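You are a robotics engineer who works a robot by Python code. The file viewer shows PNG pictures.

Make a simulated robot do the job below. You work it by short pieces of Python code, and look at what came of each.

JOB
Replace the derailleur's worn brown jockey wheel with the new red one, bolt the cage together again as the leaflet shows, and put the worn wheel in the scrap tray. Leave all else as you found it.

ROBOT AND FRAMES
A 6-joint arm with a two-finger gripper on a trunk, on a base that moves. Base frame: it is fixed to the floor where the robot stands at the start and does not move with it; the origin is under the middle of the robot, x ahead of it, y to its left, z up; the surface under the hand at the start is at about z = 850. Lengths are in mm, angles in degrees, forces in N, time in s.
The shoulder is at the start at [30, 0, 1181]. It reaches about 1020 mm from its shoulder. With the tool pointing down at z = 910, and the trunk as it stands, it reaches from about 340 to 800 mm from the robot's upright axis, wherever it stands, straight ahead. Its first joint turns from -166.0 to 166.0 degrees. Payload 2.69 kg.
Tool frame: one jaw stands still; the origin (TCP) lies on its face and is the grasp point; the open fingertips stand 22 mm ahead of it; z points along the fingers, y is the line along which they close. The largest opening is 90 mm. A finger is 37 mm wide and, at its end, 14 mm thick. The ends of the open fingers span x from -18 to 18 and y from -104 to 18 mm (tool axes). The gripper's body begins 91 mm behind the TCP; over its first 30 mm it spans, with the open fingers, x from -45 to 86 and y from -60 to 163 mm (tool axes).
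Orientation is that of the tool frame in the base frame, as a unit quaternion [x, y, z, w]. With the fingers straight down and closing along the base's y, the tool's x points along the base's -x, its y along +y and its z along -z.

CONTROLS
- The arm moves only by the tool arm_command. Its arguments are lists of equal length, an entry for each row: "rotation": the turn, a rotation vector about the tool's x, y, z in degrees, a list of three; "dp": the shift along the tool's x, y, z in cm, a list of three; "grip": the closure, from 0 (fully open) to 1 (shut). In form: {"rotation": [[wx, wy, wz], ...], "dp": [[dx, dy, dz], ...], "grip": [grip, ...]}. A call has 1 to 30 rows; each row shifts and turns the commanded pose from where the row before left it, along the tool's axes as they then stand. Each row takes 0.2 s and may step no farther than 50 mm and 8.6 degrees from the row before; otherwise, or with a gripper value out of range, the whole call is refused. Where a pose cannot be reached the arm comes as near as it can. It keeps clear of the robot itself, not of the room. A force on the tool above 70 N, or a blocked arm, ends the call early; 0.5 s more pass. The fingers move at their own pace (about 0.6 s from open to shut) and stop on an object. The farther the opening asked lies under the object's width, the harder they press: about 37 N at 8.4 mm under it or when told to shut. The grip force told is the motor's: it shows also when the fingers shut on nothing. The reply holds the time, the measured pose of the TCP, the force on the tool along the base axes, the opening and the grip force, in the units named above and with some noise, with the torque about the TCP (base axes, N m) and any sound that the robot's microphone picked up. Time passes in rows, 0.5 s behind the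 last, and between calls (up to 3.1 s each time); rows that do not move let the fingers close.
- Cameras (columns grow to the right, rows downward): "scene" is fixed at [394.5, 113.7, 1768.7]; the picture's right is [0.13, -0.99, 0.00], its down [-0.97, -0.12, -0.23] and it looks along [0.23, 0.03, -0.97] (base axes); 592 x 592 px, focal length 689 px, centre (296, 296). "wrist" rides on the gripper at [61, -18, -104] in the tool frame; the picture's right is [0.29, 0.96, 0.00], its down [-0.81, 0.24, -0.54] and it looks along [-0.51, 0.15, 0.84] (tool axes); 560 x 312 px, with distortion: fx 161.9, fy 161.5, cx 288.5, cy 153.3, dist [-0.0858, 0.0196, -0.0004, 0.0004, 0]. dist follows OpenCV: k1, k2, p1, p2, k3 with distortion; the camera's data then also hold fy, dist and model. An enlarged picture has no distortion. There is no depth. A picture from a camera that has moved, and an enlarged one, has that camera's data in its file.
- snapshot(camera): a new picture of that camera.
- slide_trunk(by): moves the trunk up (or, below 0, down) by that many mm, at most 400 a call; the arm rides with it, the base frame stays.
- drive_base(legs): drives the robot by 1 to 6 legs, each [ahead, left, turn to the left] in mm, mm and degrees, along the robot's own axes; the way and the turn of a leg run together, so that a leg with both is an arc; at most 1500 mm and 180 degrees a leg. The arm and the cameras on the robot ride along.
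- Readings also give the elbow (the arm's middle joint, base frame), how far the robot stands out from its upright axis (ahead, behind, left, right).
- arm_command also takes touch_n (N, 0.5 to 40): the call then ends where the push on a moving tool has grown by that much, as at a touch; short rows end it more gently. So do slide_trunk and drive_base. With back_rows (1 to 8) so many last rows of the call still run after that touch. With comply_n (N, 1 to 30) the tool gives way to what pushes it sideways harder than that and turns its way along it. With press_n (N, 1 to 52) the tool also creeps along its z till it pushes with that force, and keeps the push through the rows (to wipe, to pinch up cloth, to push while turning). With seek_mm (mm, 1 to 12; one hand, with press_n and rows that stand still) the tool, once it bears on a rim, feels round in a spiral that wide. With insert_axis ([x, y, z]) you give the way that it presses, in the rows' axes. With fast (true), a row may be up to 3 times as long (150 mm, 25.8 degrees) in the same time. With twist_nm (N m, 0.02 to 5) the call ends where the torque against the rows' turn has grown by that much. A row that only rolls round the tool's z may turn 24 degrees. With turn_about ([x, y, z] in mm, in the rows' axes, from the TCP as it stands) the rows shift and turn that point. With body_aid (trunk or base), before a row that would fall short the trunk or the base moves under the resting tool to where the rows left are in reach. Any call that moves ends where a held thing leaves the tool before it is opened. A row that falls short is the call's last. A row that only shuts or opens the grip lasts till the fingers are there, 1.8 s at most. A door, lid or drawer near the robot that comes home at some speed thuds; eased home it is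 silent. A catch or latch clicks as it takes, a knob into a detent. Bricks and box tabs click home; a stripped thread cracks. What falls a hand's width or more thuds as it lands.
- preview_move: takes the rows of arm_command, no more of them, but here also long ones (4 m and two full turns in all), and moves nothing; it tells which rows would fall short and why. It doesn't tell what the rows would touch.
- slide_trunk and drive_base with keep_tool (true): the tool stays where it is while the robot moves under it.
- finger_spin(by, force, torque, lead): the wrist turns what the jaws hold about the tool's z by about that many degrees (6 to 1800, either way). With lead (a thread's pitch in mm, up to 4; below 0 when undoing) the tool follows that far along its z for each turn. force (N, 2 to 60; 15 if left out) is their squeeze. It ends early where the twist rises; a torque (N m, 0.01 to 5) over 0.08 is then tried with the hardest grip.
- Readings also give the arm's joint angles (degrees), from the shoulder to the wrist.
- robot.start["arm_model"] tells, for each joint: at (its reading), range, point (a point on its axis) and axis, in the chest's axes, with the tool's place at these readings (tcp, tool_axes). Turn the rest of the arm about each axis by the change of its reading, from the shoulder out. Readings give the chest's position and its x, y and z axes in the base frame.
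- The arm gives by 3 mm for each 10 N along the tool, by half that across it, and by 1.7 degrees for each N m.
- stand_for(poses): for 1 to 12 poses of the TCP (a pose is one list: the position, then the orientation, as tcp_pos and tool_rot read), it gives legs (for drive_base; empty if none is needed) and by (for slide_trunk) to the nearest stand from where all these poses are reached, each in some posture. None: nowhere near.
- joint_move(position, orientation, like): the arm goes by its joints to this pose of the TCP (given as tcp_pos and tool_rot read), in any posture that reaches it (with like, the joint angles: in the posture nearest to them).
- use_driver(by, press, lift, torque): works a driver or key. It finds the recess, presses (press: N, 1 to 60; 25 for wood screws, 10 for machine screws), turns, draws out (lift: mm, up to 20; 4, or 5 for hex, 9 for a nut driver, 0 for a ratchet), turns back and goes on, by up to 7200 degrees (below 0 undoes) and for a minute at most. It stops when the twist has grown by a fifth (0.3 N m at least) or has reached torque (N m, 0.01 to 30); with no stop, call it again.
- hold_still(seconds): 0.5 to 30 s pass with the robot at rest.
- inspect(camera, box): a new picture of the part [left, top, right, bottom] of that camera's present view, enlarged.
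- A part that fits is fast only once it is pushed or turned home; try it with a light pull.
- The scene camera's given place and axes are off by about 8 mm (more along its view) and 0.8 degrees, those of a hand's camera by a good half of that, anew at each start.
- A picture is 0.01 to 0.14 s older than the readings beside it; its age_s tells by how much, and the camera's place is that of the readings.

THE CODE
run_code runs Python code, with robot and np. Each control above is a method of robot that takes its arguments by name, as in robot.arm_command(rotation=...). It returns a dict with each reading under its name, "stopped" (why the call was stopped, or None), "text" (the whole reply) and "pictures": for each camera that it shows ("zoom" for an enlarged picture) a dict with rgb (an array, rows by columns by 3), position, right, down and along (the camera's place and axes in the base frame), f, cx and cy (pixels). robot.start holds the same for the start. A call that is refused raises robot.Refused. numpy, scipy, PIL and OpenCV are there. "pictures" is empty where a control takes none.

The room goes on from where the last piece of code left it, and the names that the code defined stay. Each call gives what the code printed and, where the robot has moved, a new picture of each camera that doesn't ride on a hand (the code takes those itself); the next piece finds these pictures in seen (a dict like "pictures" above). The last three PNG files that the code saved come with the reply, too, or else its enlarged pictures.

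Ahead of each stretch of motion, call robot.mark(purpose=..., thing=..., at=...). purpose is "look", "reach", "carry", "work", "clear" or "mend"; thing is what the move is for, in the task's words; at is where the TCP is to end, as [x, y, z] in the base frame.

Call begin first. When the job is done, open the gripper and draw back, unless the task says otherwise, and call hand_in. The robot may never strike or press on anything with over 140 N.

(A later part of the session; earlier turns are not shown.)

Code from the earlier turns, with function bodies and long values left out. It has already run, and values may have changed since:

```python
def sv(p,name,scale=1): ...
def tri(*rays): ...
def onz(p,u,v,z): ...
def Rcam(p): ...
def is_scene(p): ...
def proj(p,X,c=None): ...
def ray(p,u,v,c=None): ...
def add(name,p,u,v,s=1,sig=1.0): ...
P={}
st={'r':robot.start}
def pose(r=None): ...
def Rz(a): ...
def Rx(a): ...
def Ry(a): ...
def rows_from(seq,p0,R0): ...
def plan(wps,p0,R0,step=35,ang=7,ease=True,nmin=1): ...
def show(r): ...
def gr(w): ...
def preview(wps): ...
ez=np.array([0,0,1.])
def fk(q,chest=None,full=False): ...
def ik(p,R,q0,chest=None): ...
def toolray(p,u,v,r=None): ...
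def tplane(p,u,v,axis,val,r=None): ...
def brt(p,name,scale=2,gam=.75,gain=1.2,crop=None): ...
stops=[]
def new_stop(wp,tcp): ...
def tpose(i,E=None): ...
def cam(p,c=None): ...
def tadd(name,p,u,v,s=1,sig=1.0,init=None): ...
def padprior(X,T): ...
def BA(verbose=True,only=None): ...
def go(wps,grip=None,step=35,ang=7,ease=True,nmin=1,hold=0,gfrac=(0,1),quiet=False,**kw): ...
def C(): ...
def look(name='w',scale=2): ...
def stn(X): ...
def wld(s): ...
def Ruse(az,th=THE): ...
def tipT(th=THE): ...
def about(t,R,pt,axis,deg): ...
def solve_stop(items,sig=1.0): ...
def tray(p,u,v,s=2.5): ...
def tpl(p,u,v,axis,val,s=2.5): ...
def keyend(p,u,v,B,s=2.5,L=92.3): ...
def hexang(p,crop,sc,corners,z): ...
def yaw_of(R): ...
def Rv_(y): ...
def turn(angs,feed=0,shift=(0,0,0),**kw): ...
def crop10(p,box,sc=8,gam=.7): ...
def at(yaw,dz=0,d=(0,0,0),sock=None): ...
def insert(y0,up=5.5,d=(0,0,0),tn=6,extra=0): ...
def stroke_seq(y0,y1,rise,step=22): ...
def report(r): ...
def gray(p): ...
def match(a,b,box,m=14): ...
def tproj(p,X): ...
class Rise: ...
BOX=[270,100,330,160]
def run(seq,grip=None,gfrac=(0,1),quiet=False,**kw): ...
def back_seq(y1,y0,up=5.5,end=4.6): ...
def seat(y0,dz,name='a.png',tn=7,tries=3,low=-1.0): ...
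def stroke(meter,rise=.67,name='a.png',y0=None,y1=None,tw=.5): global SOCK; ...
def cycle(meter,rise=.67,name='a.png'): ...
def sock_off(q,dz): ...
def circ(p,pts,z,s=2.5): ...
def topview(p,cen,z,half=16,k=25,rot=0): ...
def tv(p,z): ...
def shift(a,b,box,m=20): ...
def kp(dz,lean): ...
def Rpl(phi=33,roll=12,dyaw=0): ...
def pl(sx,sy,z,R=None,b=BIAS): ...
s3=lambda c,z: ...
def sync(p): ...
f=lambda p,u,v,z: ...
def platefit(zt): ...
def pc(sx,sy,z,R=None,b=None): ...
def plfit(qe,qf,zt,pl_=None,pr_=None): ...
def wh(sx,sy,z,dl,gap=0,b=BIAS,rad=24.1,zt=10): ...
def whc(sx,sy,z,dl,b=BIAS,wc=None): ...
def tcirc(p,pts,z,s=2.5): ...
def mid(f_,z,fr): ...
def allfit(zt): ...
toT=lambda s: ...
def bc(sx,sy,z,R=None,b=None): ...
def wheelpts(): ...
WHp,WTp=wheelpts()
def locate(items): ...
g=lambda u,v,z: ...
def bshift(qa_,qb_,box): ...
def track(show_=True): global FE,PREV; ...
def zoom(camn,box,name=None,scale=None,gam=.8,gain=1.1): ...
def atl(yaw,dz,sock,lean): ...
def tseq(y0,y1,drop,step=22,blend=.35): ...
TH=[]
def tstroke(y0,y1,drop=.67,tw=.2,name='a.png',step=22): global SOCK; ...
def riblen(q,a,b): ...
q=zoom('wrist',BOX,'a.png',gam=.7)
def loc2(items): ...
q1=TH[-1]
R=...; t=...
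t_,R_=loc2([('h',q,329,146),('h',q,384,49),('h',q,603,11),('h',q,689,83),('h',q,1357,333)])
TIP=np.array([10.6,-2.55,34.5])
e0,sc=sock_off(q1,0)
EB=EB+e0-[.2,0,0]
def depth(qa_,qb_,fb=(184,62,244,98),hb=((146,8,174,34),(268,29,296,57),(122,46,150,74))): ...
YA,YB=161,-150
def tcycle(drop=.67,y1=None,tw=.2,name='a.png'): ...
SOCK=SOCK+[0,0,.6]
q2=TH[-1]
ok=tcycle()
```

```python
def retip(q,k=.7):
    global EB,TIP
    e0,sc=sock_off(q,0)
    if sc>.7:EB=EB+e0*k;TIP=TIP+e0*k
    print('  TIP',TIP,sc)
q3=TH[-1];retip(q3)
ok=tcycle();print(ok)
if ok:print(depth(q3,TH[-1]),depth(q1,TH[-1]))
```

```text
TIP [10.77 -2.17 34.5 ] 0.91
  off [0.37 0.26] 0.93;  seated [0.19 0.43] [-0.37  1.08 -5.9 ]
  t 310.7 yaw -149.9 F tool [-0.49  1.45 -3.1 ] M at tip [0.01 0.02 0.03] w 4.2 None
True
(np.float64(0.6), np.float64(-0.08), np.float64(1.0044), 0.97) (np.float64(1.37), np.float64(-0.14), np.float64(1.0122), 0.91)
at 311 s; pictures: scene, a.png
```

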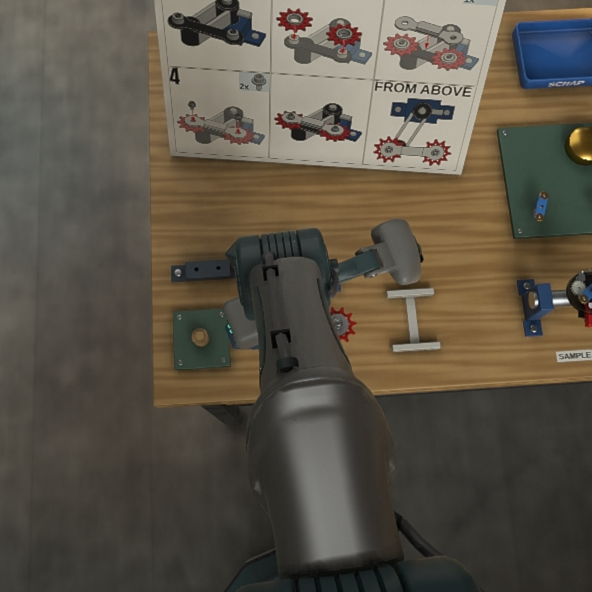

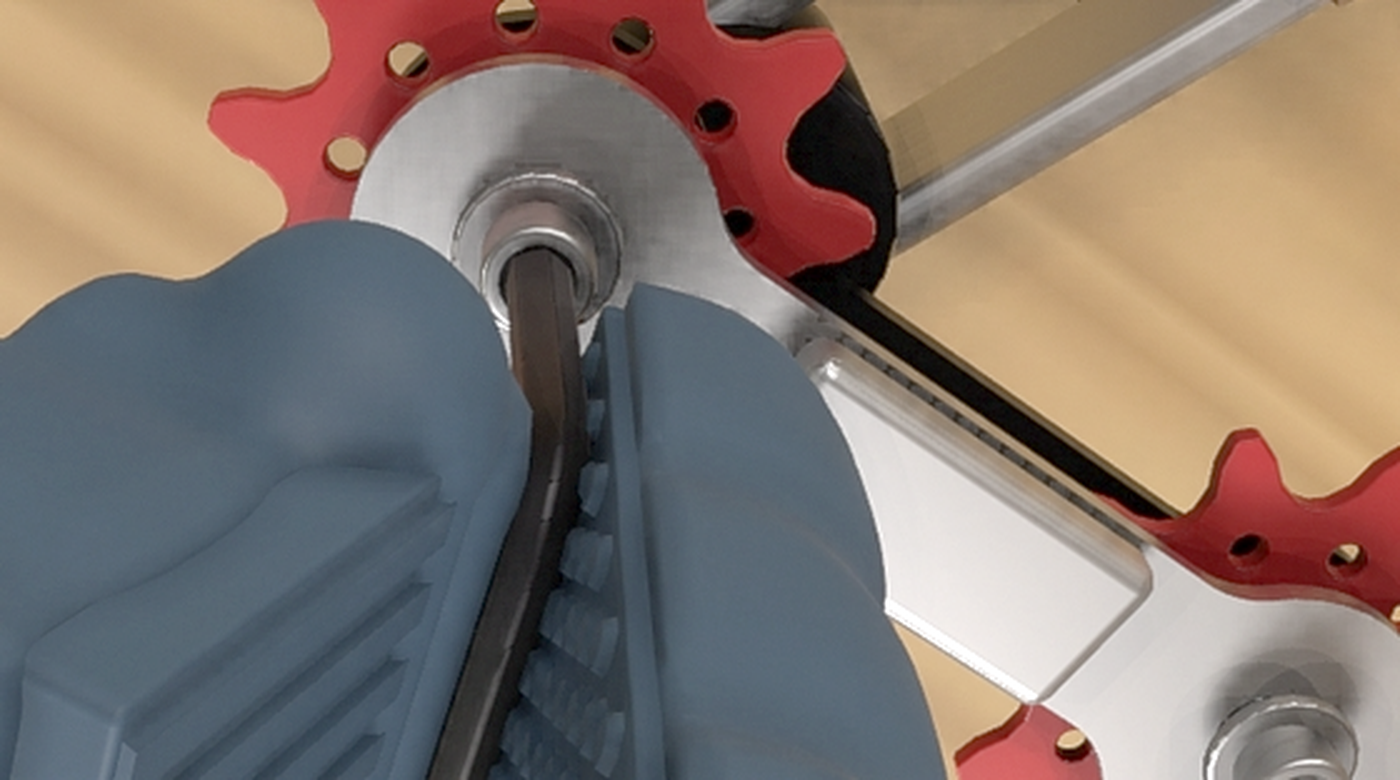

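```python
def fseq(y0,y1,slow_from,sl=6):
    t0,R0=C();d0=t0+R0@TIP-SOCK;ys=[];y=y0;stp=[8,15]
    while y>y1:
        s=stp.pop(0) if stp else (22 if y-30>slow_from else (12 if y>slow_from else sl))
        y=max(y-s,y1);ys.append(y)
    return [at(y,-(y0-y)*.8/360,sock=SOCK+d0*max(0,1-(y0-y)/100)) for y in ys]
def fstroke(y0,y1,slow_from,tw=.16,name='a.png',sl=6):
    global SOCK
    seq=fseq(y0,y1,slow_from,sl);print(len(seq),'rows')
    r=run(seq,fast=True,twist_nm=tw,quiet=True);report(r)
    ye=y0-((y0-yaw_of(pose()[1])+5)%360-5);SOCK=SOCK-ez*(y0-ye)*.8/360
    if r['stopped']:st['cmd']=at(ye)
    q=zoom('wrist',BOX,name,gam=.7);TH.append(q);return r['stopped'],ye
q4=TH[-1];retip(q4)
run(back_seq(YB,YA),fast=True,quiet=True)
if seat(YA,4.2):
    sp,ye=fstroke(YA,YB,-20);print(sp,ye,st['r']['text'])
```

```text
TIP [10.82 -2.06 34.5 ] 0.95
  off [-0.22  1.11] 0.92;  off [-0.03 -0.09] 0.93;  off [-0.81 -0.46] 0.94;NOT SEATED
at 319 s; pictures: scene, a.png
```

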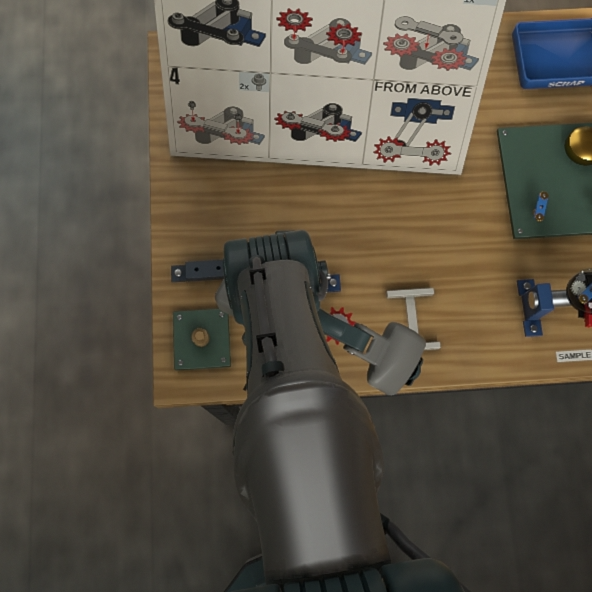

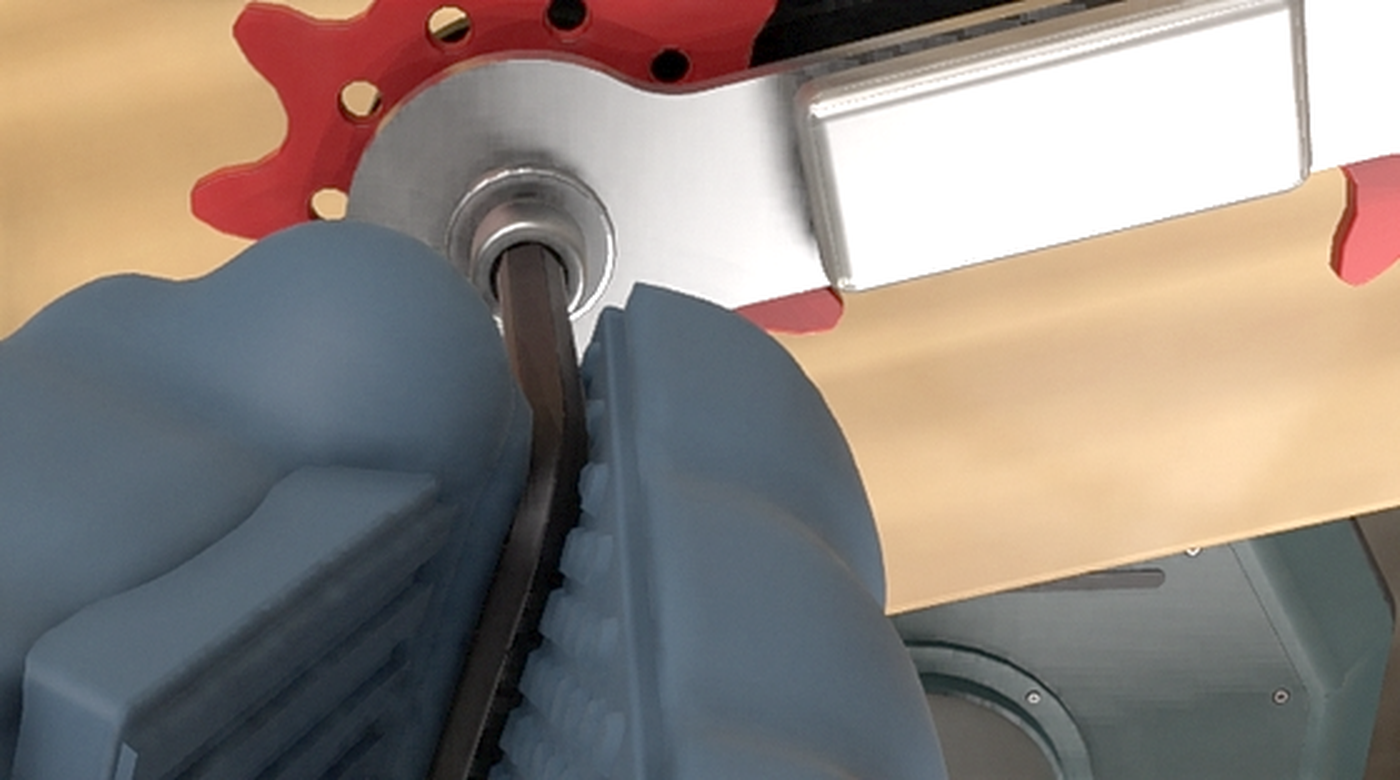

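```python
report(st['r']);q=zoom('wrist',BOX);e0,sc=sock_off(q,0);print(e0,sc,C()[0]+C()[1]@TIP-SOCK)
def seat(y0,dz,name='a.png',tn=7,tries=3,low=-1.0):
    d=np.zeros(3);top=False
    for k in range(tries+1):
        q=zoom('wrist',BOX)
        if k>0:
            e0,sc=sock_off(q,0);F=C()[1].T@st['r']['wrist_force']
            tc,Rc=C();zc=(tc+Rc@TIP-SOCK)[2]
            print('  chk',e0[:2],F,round(zc,1),end=';')
            if sc>.6 and abs(e0[0])<.62 and abs(e0[1])<.9 and F[2]>-8.5:print('  seated');return True
            if k==tries:break
            top=True;dz=2.6
        e,sc=sock_off(q,dz);print('  off',e[:2],sc,end=';')
        if sc<.6 or np.linalg.norm(e)>3:break
        if not top:
            d=e*.8;seq=[at(y0+a,z,d) for a,z in ((0,dz-.9),(2,2.6),(-2,1.4),(0,.2),(0,low))]
        else:
            z0=zc;d=d+e*.8
            seq=[at(y0+a,min(z0,z),d) for a,z in ((3,1.6),(6,1.1),(0,.6),(-6,0),(0,low),(0,low))]
        r=run(seq,touch_n=tn,quiet=True)
    brt(q,name,2.5);print('NOT SEATED');return False
if abs(e0[0])<.7:
    sp,ye=fstroke(YA,YB,-20);print(sp,ye,st['r']['text'])
```

```text
t 319.2 yaw 161.0 F tool [ 1.75 -0.51 -7.  ] M at tip [-0.03 -0.04  0.01] w 4.2 None
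[ 0.26 -0.58  0.  ] 0.95 [-0.95 -0.15 -1.  ]
31 rows
  t 325.7 yaw -136.5 F tool [ 1.21  0.04 -1.69] M at tip [-0.   -0.03 -0.05] w 4.2 stopped in row 30: the torque grew by the amount asked; the commanded pose is now the measured one
stopped in row 30: the torque grew by the amount asked; the commanded pose is now the measured one -136.46093013222605 time_s: 325.7
tcp_pos: [566.8, 149.5, 956.2]
tool_rot: [0.929, 0.371, 0.003, -0.001]
wrist_force: [0.9, 0.8, 1.7]
moment: [0.02, -0.02, 0.05]
gripper_width: 4.2
grasp_force: 34.5
joint angles: [-15.5, 39.8, 0.0, 102.1, 0.3, 37.7, 151.8]
elbow: [311.1, 77.7, 1467.4]
joints allow a turn about the tool's z of: [20.0, -320.0]
trunk travel left (down, up): [-250.0, 290.0]
robot x, y, heading: [-5.9, 0.8, 0.1]
stands out: [715.0, 270.0, 270.0, 270.0]
chest position: [4.8, 0.1, 1180.4]
chest axes: [[1.0, -0.0001, -0.0033], [0.0001, 1.0, -0.0009], [0.0033, 0.0009, 1.0]]
stopped in row 30: the torque grew by the amount asked; the commanded pose is now the measured one
at 326 s; pictures: scene, a.png
```

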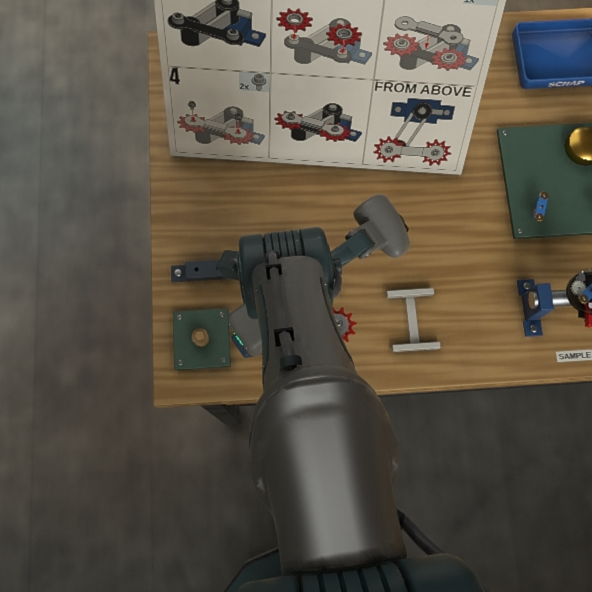

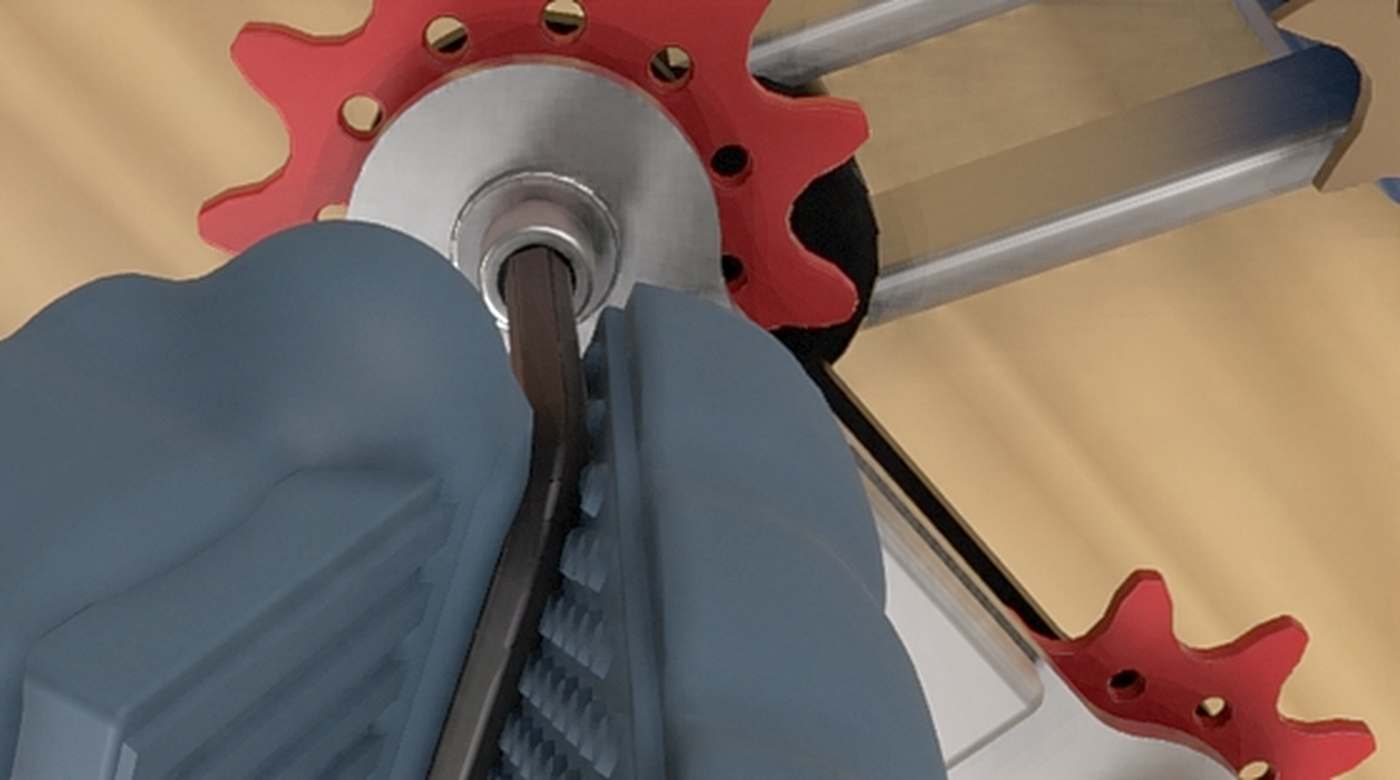

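```python
def snug(y0,deg,tw=.35,sl=2.0,name='a.png'):
    seq=[at(y0-a,-.3*min(1,a/4)) for a in np.arange(sl,deg+.01,sl)]
    r=run(seq,twist_nm=tw,quiet=True);report(r)
    ye=y0-((y0-yaw_of(pose()[1])+5)%360-5)
    if r['stopped']:st['cmd']=at(ye)
    q=zoom('wrist',BOX,name,gam=.7);TH.append(q);print([l for l in r['text'].split('\n') if 'sound' in l or 'heard' in l or 'click' in l or 'crack' in l]);return r['stopped'],ye
sp,ye=snug(ye,16);print(sp,ye)
qk4=zoom('wrist',[225,120,335,230],'b.png',gam=.7)
```

```text
t 329.2 yaw -151.8 F tool [-1.7  -2.51 -1.42] M at tip [-0.08  0.2  -0.26] w 4.2 None
[]
None -151.7609874627297
at 329 s; pictures: scene, a.png, b.png
```

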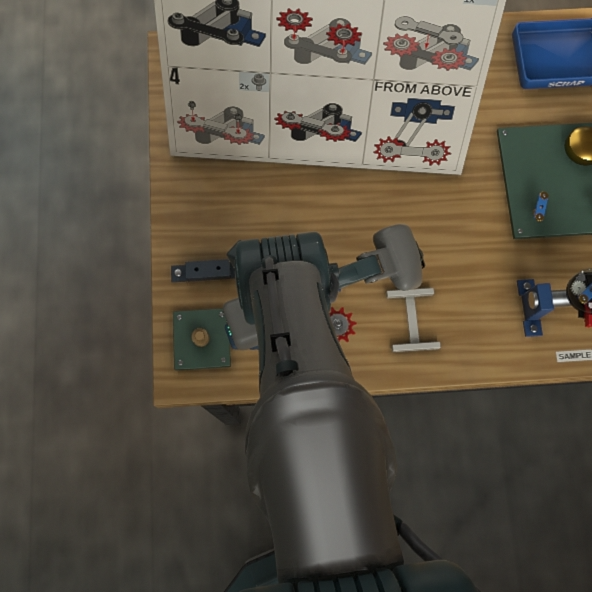

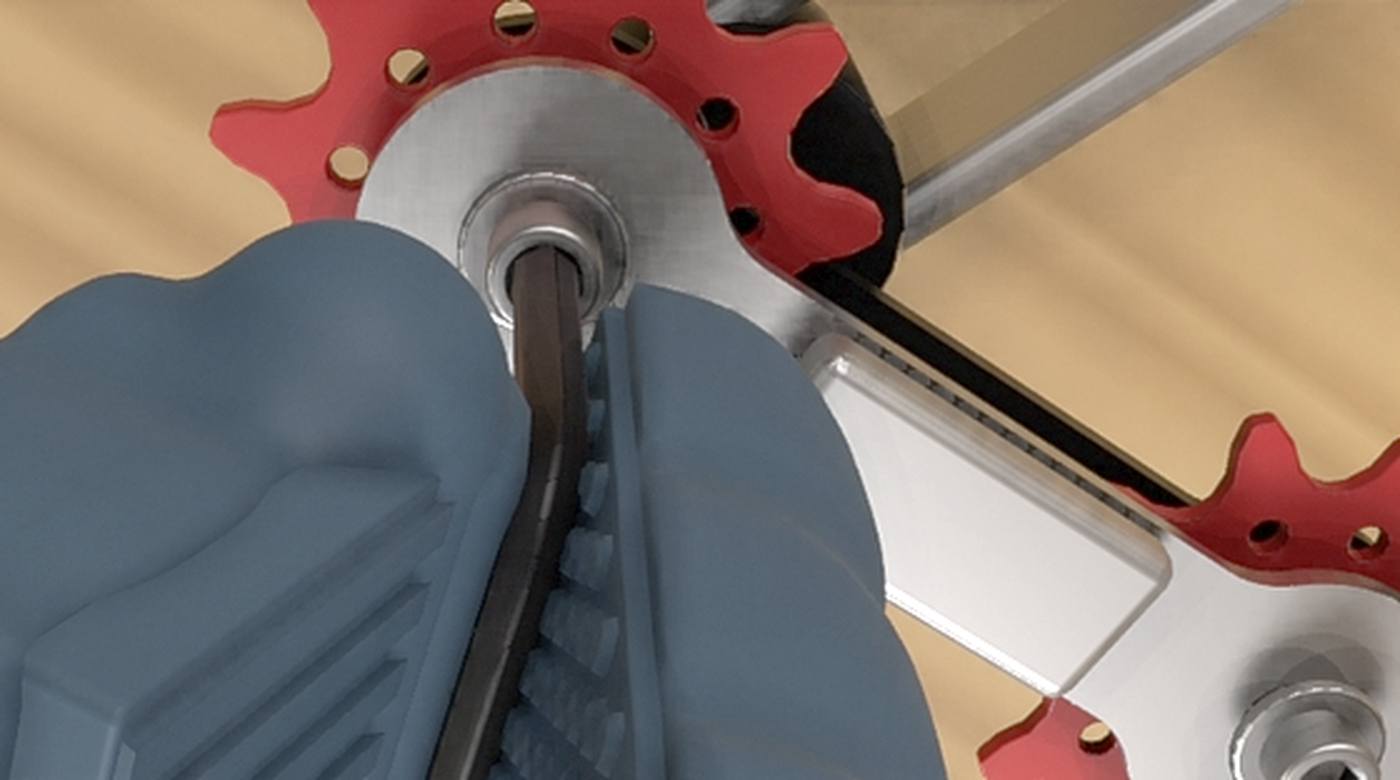

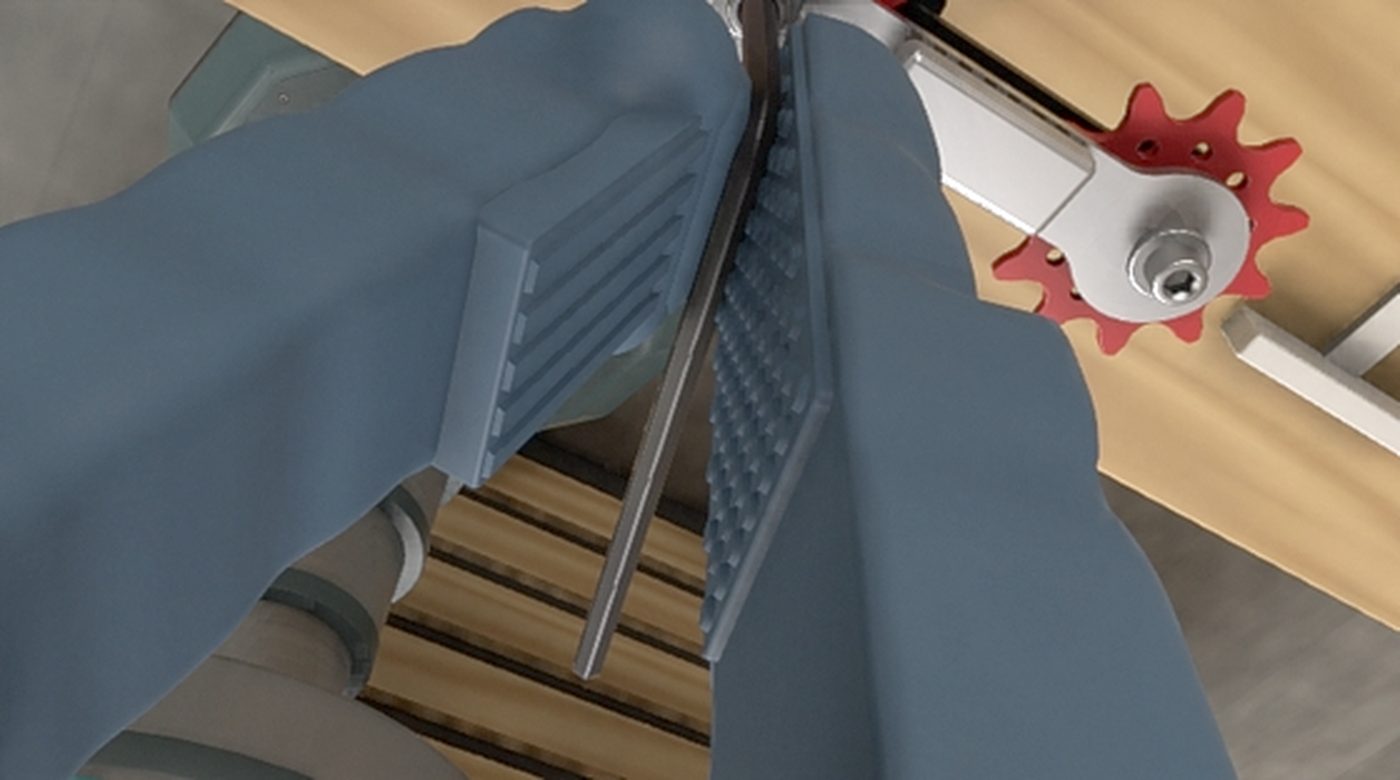

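```python
SL_seat=SOCK.copy()
robot.mark(purpose='clear',thing='hex key out of the tightened bolt',at=at(-125,12)[0].tolist())
y=-152.5
r=run([at(y+6,-.2),at(y+13,.3),at(y+19,1.5),at(y+22,4.5),at(y+26,9),at(y+32,13)],quiet=True);report(r)
qq=zoom('wrist',[276,100,300,124],'a.png',gam=.7)
```

```text
t 330.8 yaw -120.7 F tool [-0.53  0.82  6.91] M at tip [-0.03  0.13 -0.03] w 4.2 None
at 331 s; pictures: scene, a.png
```

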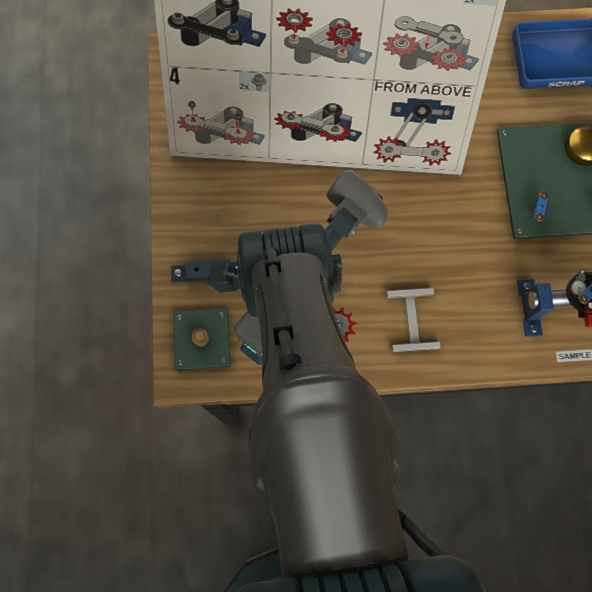

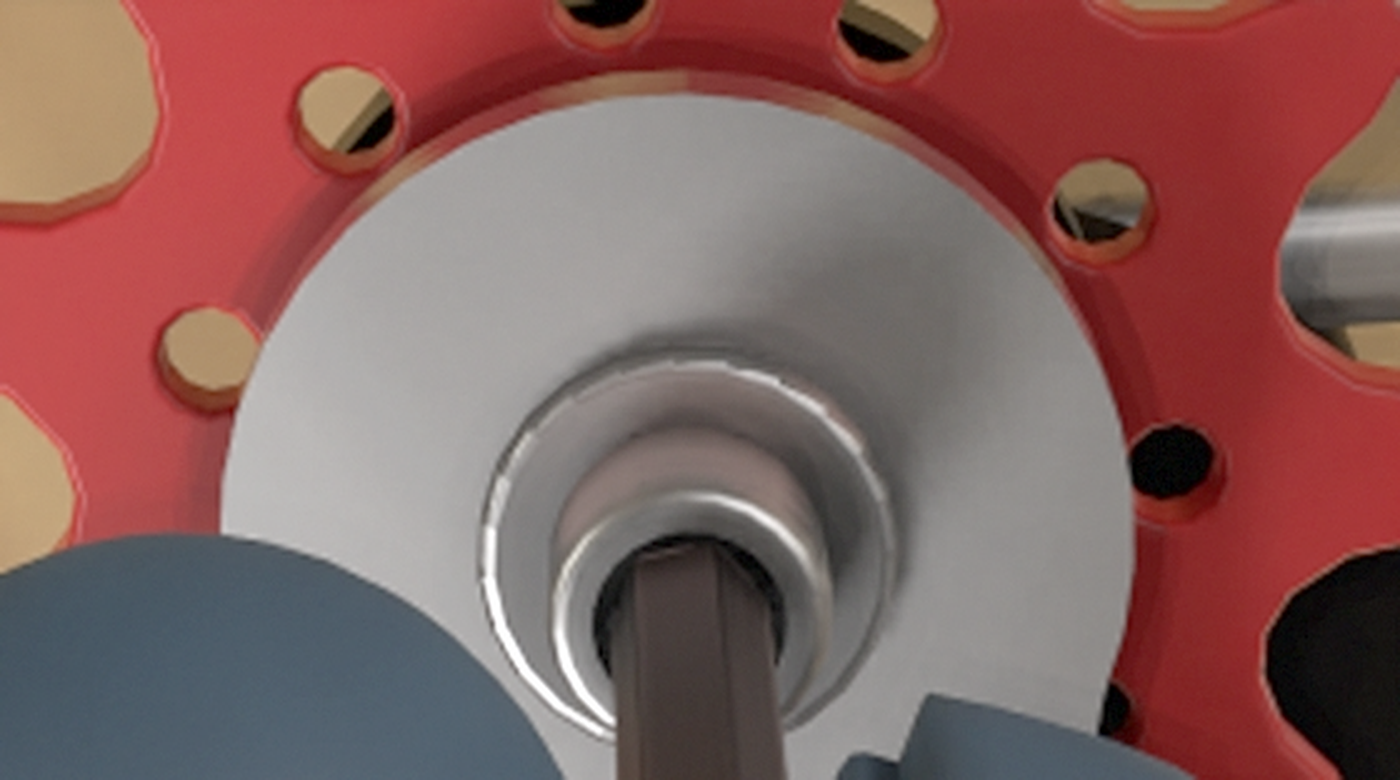

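```python
show(st['r']);print(C()[0],pose()[0]-C()[0])
qk5=zoom('wrist',[225,120,335,230],'b.png',gam=.7)
q=zoom('wrist',BOX,'a.png',gam=.7);print(sock_off(q,0))
```

```text
t 330.8 pos [568.1, 149.0, 962.2] rot [0.869, 0.495, 0.003, 0.004] F [0.5, -0.9, -6.9] M [0.0, -0.08, 0.02] w 4.2 gf 34.8 q [-15.5, 39.0, 0.0, 102.4, -0.4, 37.9, 136.5] stop None
  > joints allow a turn about the tool's z of: [30.0, -300.0]
[572.38 150.13 965.23] [-4.28 -1.13 -3.03]
(array([ 1.9 , -0.25,  0.  ]), 0.7)
at 331 s; pictures: b.png, a.png
```

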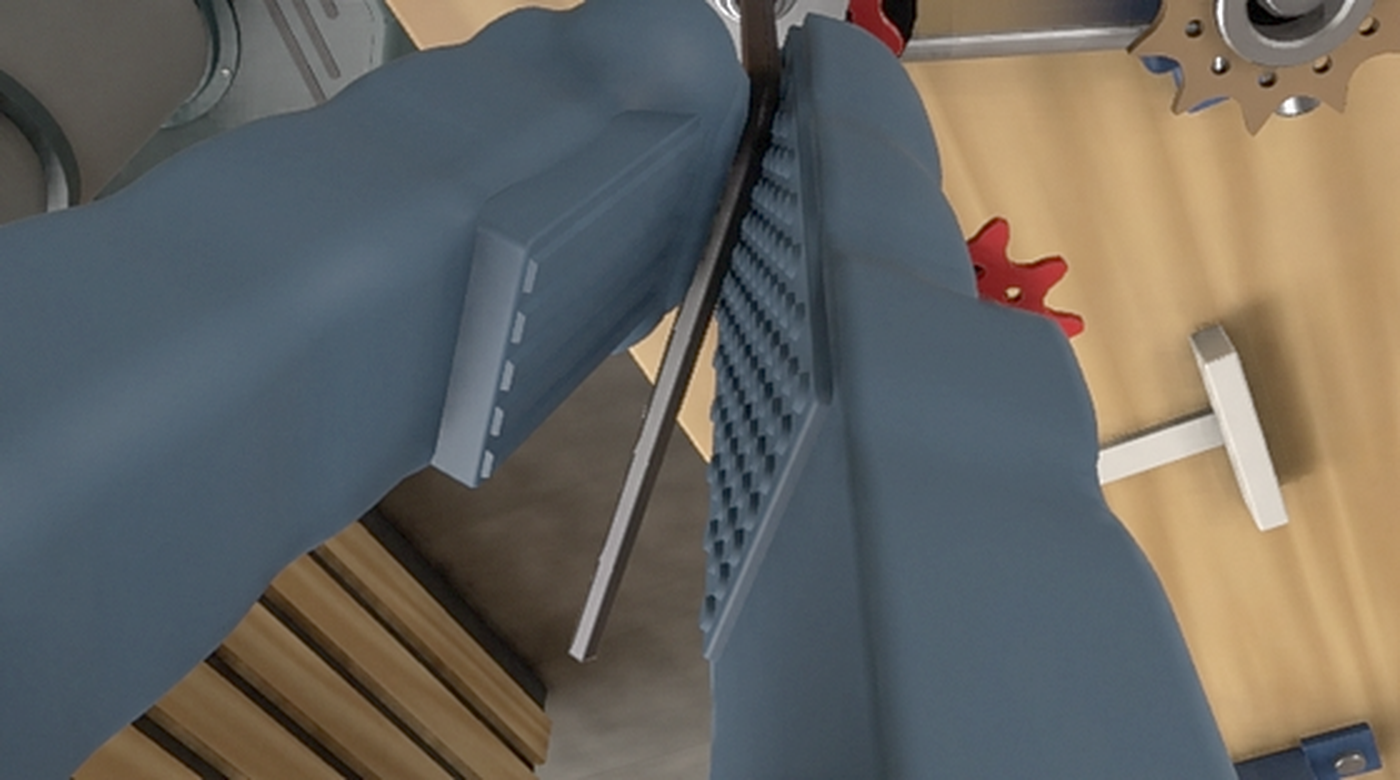

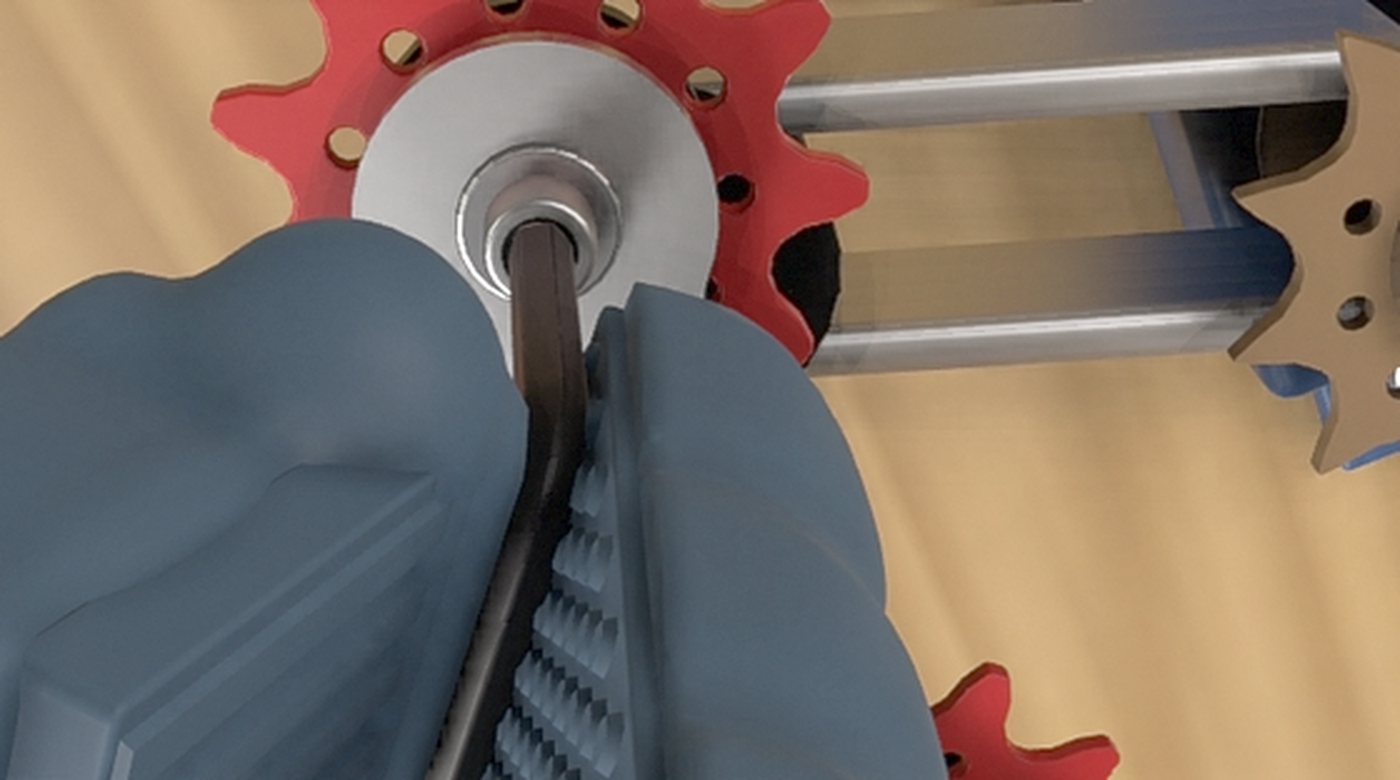

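```python
print(stops[q['stop']]['t'])
t,R=loc2([('h',q,345,147),('h',q,403,49),('h',q,706,85),('h',q,734,190),('h',q,619,14)])
print(t,t-C()[0],'bore in tool',R.T@(np.r_[P['boreL'][:2],922.6]-t))
qp=TH[-1];tp,Rp=loc2([('h',qp,348,164),('h',qp,408,68),('h',qp,515,19),('h',qp,632,36),('h',qp,716,116),('h',qp,1267,533)]);print(tp,stops[qp['stop']]['tcp'],SOCK)
print(st['r']['text'])
```

```text
[568.46 147.77 960.51]
stop 137 e [-0.33 -0.38  0.44 -0.    0.   -0.  ] res [ 0.  -0.2 -1.1  0.2  0.1  0.5  0.6  0.8  0.3 -0.8]
[568.13 147.39 960.94] [-4.24 -2.74 -4.29] bore in tool [11.56 -1.95 38.37]
stop 136 e [-0.63 -1.18  0.3  -0.    0.01  0.04] res [ 0.   0.7 -0.3  0.4 -0.3  0.3 -0.2  0.7  0.4 -0.2  0.5 -1.3]
[563.15 151.59 957.26] [564.3 152.6 957.5] [576.1  160.5  917.73]
time_s: 330.8
tcp_pos: [568.1, 149.0, 962.2]
tool_rot: [0.869, 0.495, 0.003, 0.004]
wrist_force: [0.5, -0.9, -6.9]
moment: [0.0, -0.08, 0.02]
gripper_width: 4.2
grasp_force: 34.8
joint angles: [-15.5, 39.0, 0.0, 102.4, -0.4, 37.9, 136.5]
elbow: [305.0, 76.8, 1473.3]
joints allow a turn about the tool's z of: [30.0, -300.0]
trunk travel left (down, up): [-250.0, 290.0]
robot x, y, heading: [-5.8, 0.8, 0.1]
stands out: [739.0, 270.0, 270.0, 270.0]
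chest position: [6.2, 3.2, 1180.7]
chest axes: [[1.0, 0.0, -0.0055], [0.0, 1.0, -0.0015], [0.0055, 0.0015, 1.0]]
at 331 s; pictures: none, as the robot has not moved
```

```python
robot.mark(purpose='mend',thing='hex key bound in the socket: unload and press it back in the jaws',at=at(-130,1)[0].tolist())
r=run([at(-121.5,10),at(-123,7),at(-125,4.5),at(-127,3.6),at(-128,3.6)],quiet=True);report(r);print(r['text'])
qk5=zoom('wrist',[225,120,335,230],'b.png',gam=.7)
q=zoom('wrist',BOX,'a.png',gam=.7);print(sock_off(q,0))
```

```text
t 332.1 yaw -127.8 F tool [-1.75 -0.63 -3.32] M at tip [-0.03  0.06  0.02] w 4.2 None
time_s: 332.1
tcp_pos: [567.9, 148.0, 963.0]
tool_rot: [0.898, 0.44, 0.005, 0.002]
wrist_force: [-1.6, -1.0, 3.3]
moment: [0.03, -0.02, -0.01]
gripper_width: 4.2
grasp_force: 34.3
joint angles: [-15.5, 39.3, 0.0, 102.1, 0.0, 37.9, 143.3]
elbow: [305.8, 75.6, 1469.9]
joints allow a turn about the tool's z of: [30.0, -310.0]
trunk travel left (down, up): [-250.0, 290.0]
robot x, y, heading: [-5.9, 0.8, 0.1]
stands out: [729.0, 270.0, 270.0, 270.0]
chest position: [3.7, -0.2, 1180.7]
chest axes: [[1.0, -0.0001, -0.0029], [0.0001, 1.0, -0.0006], [0.0029, 0.0006, 1.0]]
(array([ 2.28, -0.54,  0.  ]), 0.74)
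at 332 s; pictures: scene, b.png, a.png
```

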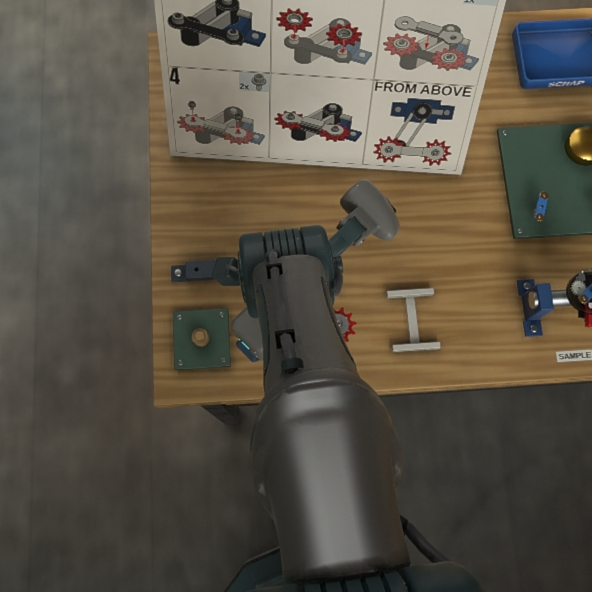

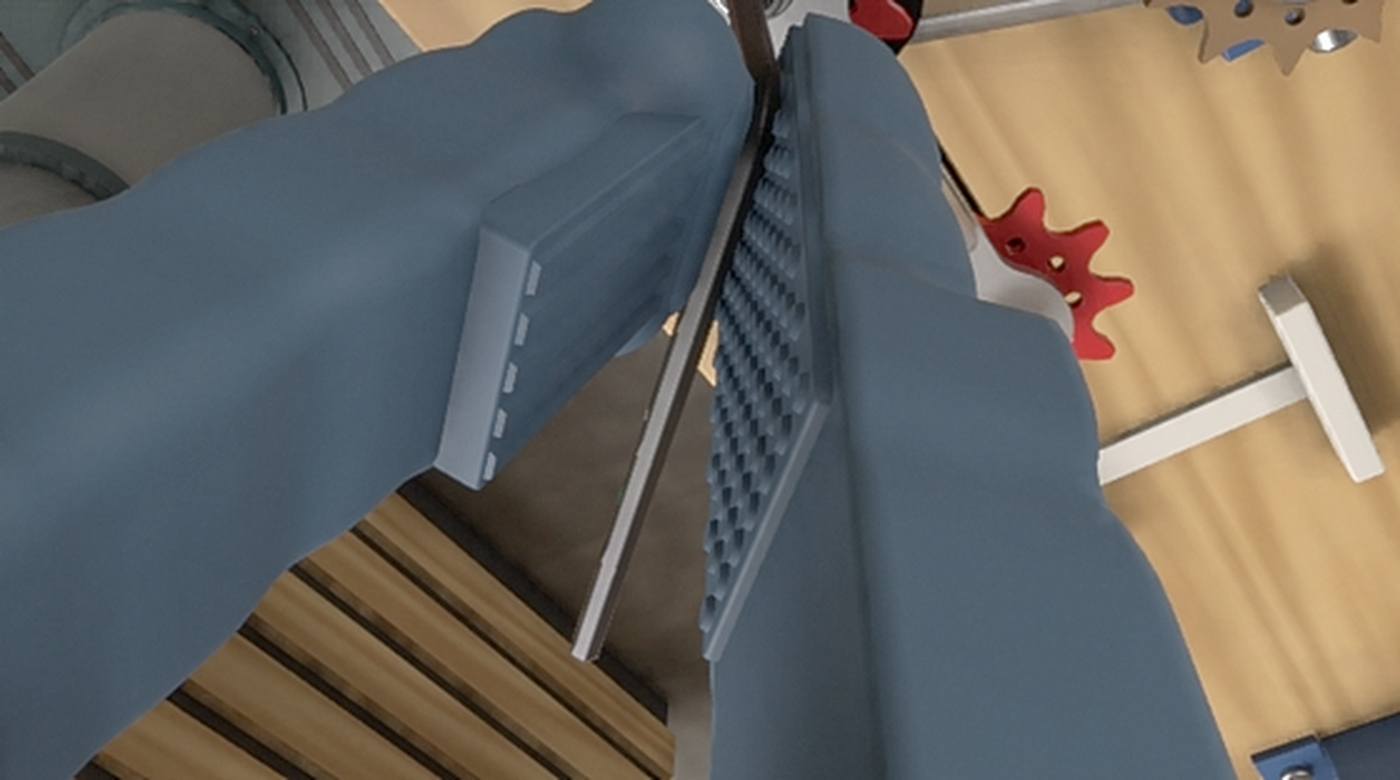

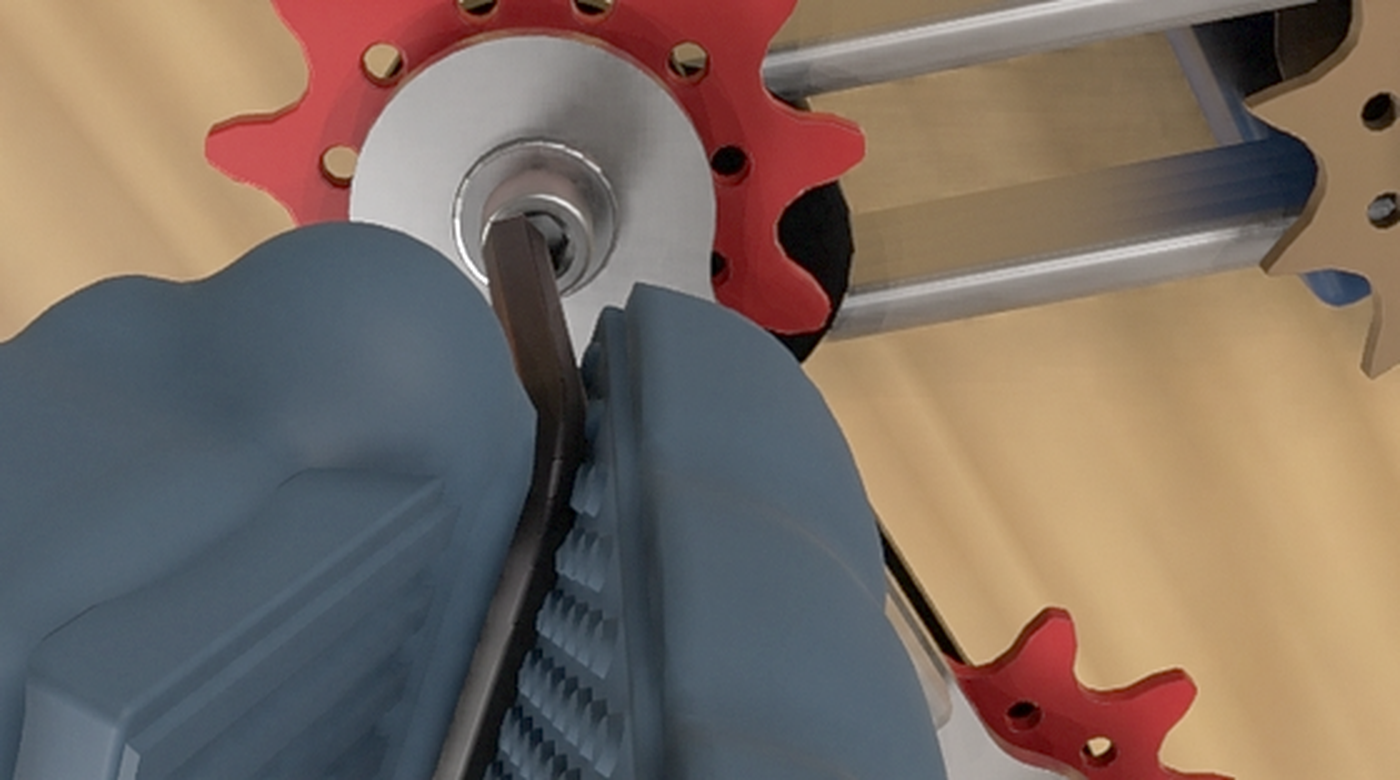

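```python
t,R=loc2([('h',q,339,163),('h',q,382,63),('h',q,688,61),('h',q,730,162),('h',q,1023,713),('h',q,1097,750)])
print(t,t-C()[0],'bore',R.T@(np.r_[P['boreL'][:2],925.8]-t))
ztip=t[2]-925.8
tipc=np.array([494,222])+np.array([546,238])-np.array([525,217]);print(tpl(q,*tipc,2,ztip))
t0,R0=C()
TIPo=TIP.copy();TIP=np.array([11.3,-3.2,ztip])
Bq=t-t0-np.array([0,0,1.0])
SOCK=np.r_[P['boreL'][:2],922.6]-Bq;print(SOCK,TIP)
robot.mark(purpose='work',thing='cage bolt at the old red wheel: final tightening',at=at(-95,0)[0].tolist())
r=run([at(-126,6.5),at(-116,8),at(-98,8),at(-80,8),at(-72,7.5)],fast=True,quiet=True);report(r)
qq=zoom('wrist',[276,100,300,124],'a.png',gam=.7)
q=zoom('wrist',BOX,'b.png',gam=.7)
```

```text
stop 138 e [-2.07  0.08 -0.11  0.01  0.03  0.05] res [-0.   0.8 -0.6  0.1 -0.8  0.3 -0.5  0.4 -0.  -0.7  0.8 -0.7]
[567.   147.81 962.38] [-4.05 -2.89  6.55] bore [11.42 -2.2  36.66]
[11.48 -3.61 36.58]
[576.64 161.22 917.05] [11.3  -3.2  36.58]
  t 333.5 yaw -72.2 F tool [-0.31  0.63  1.1 ] M at tip [ 0.04  0.04 -0.02] w 4.2 None
at 333 s; pictures: scene, a.png, b.png
```

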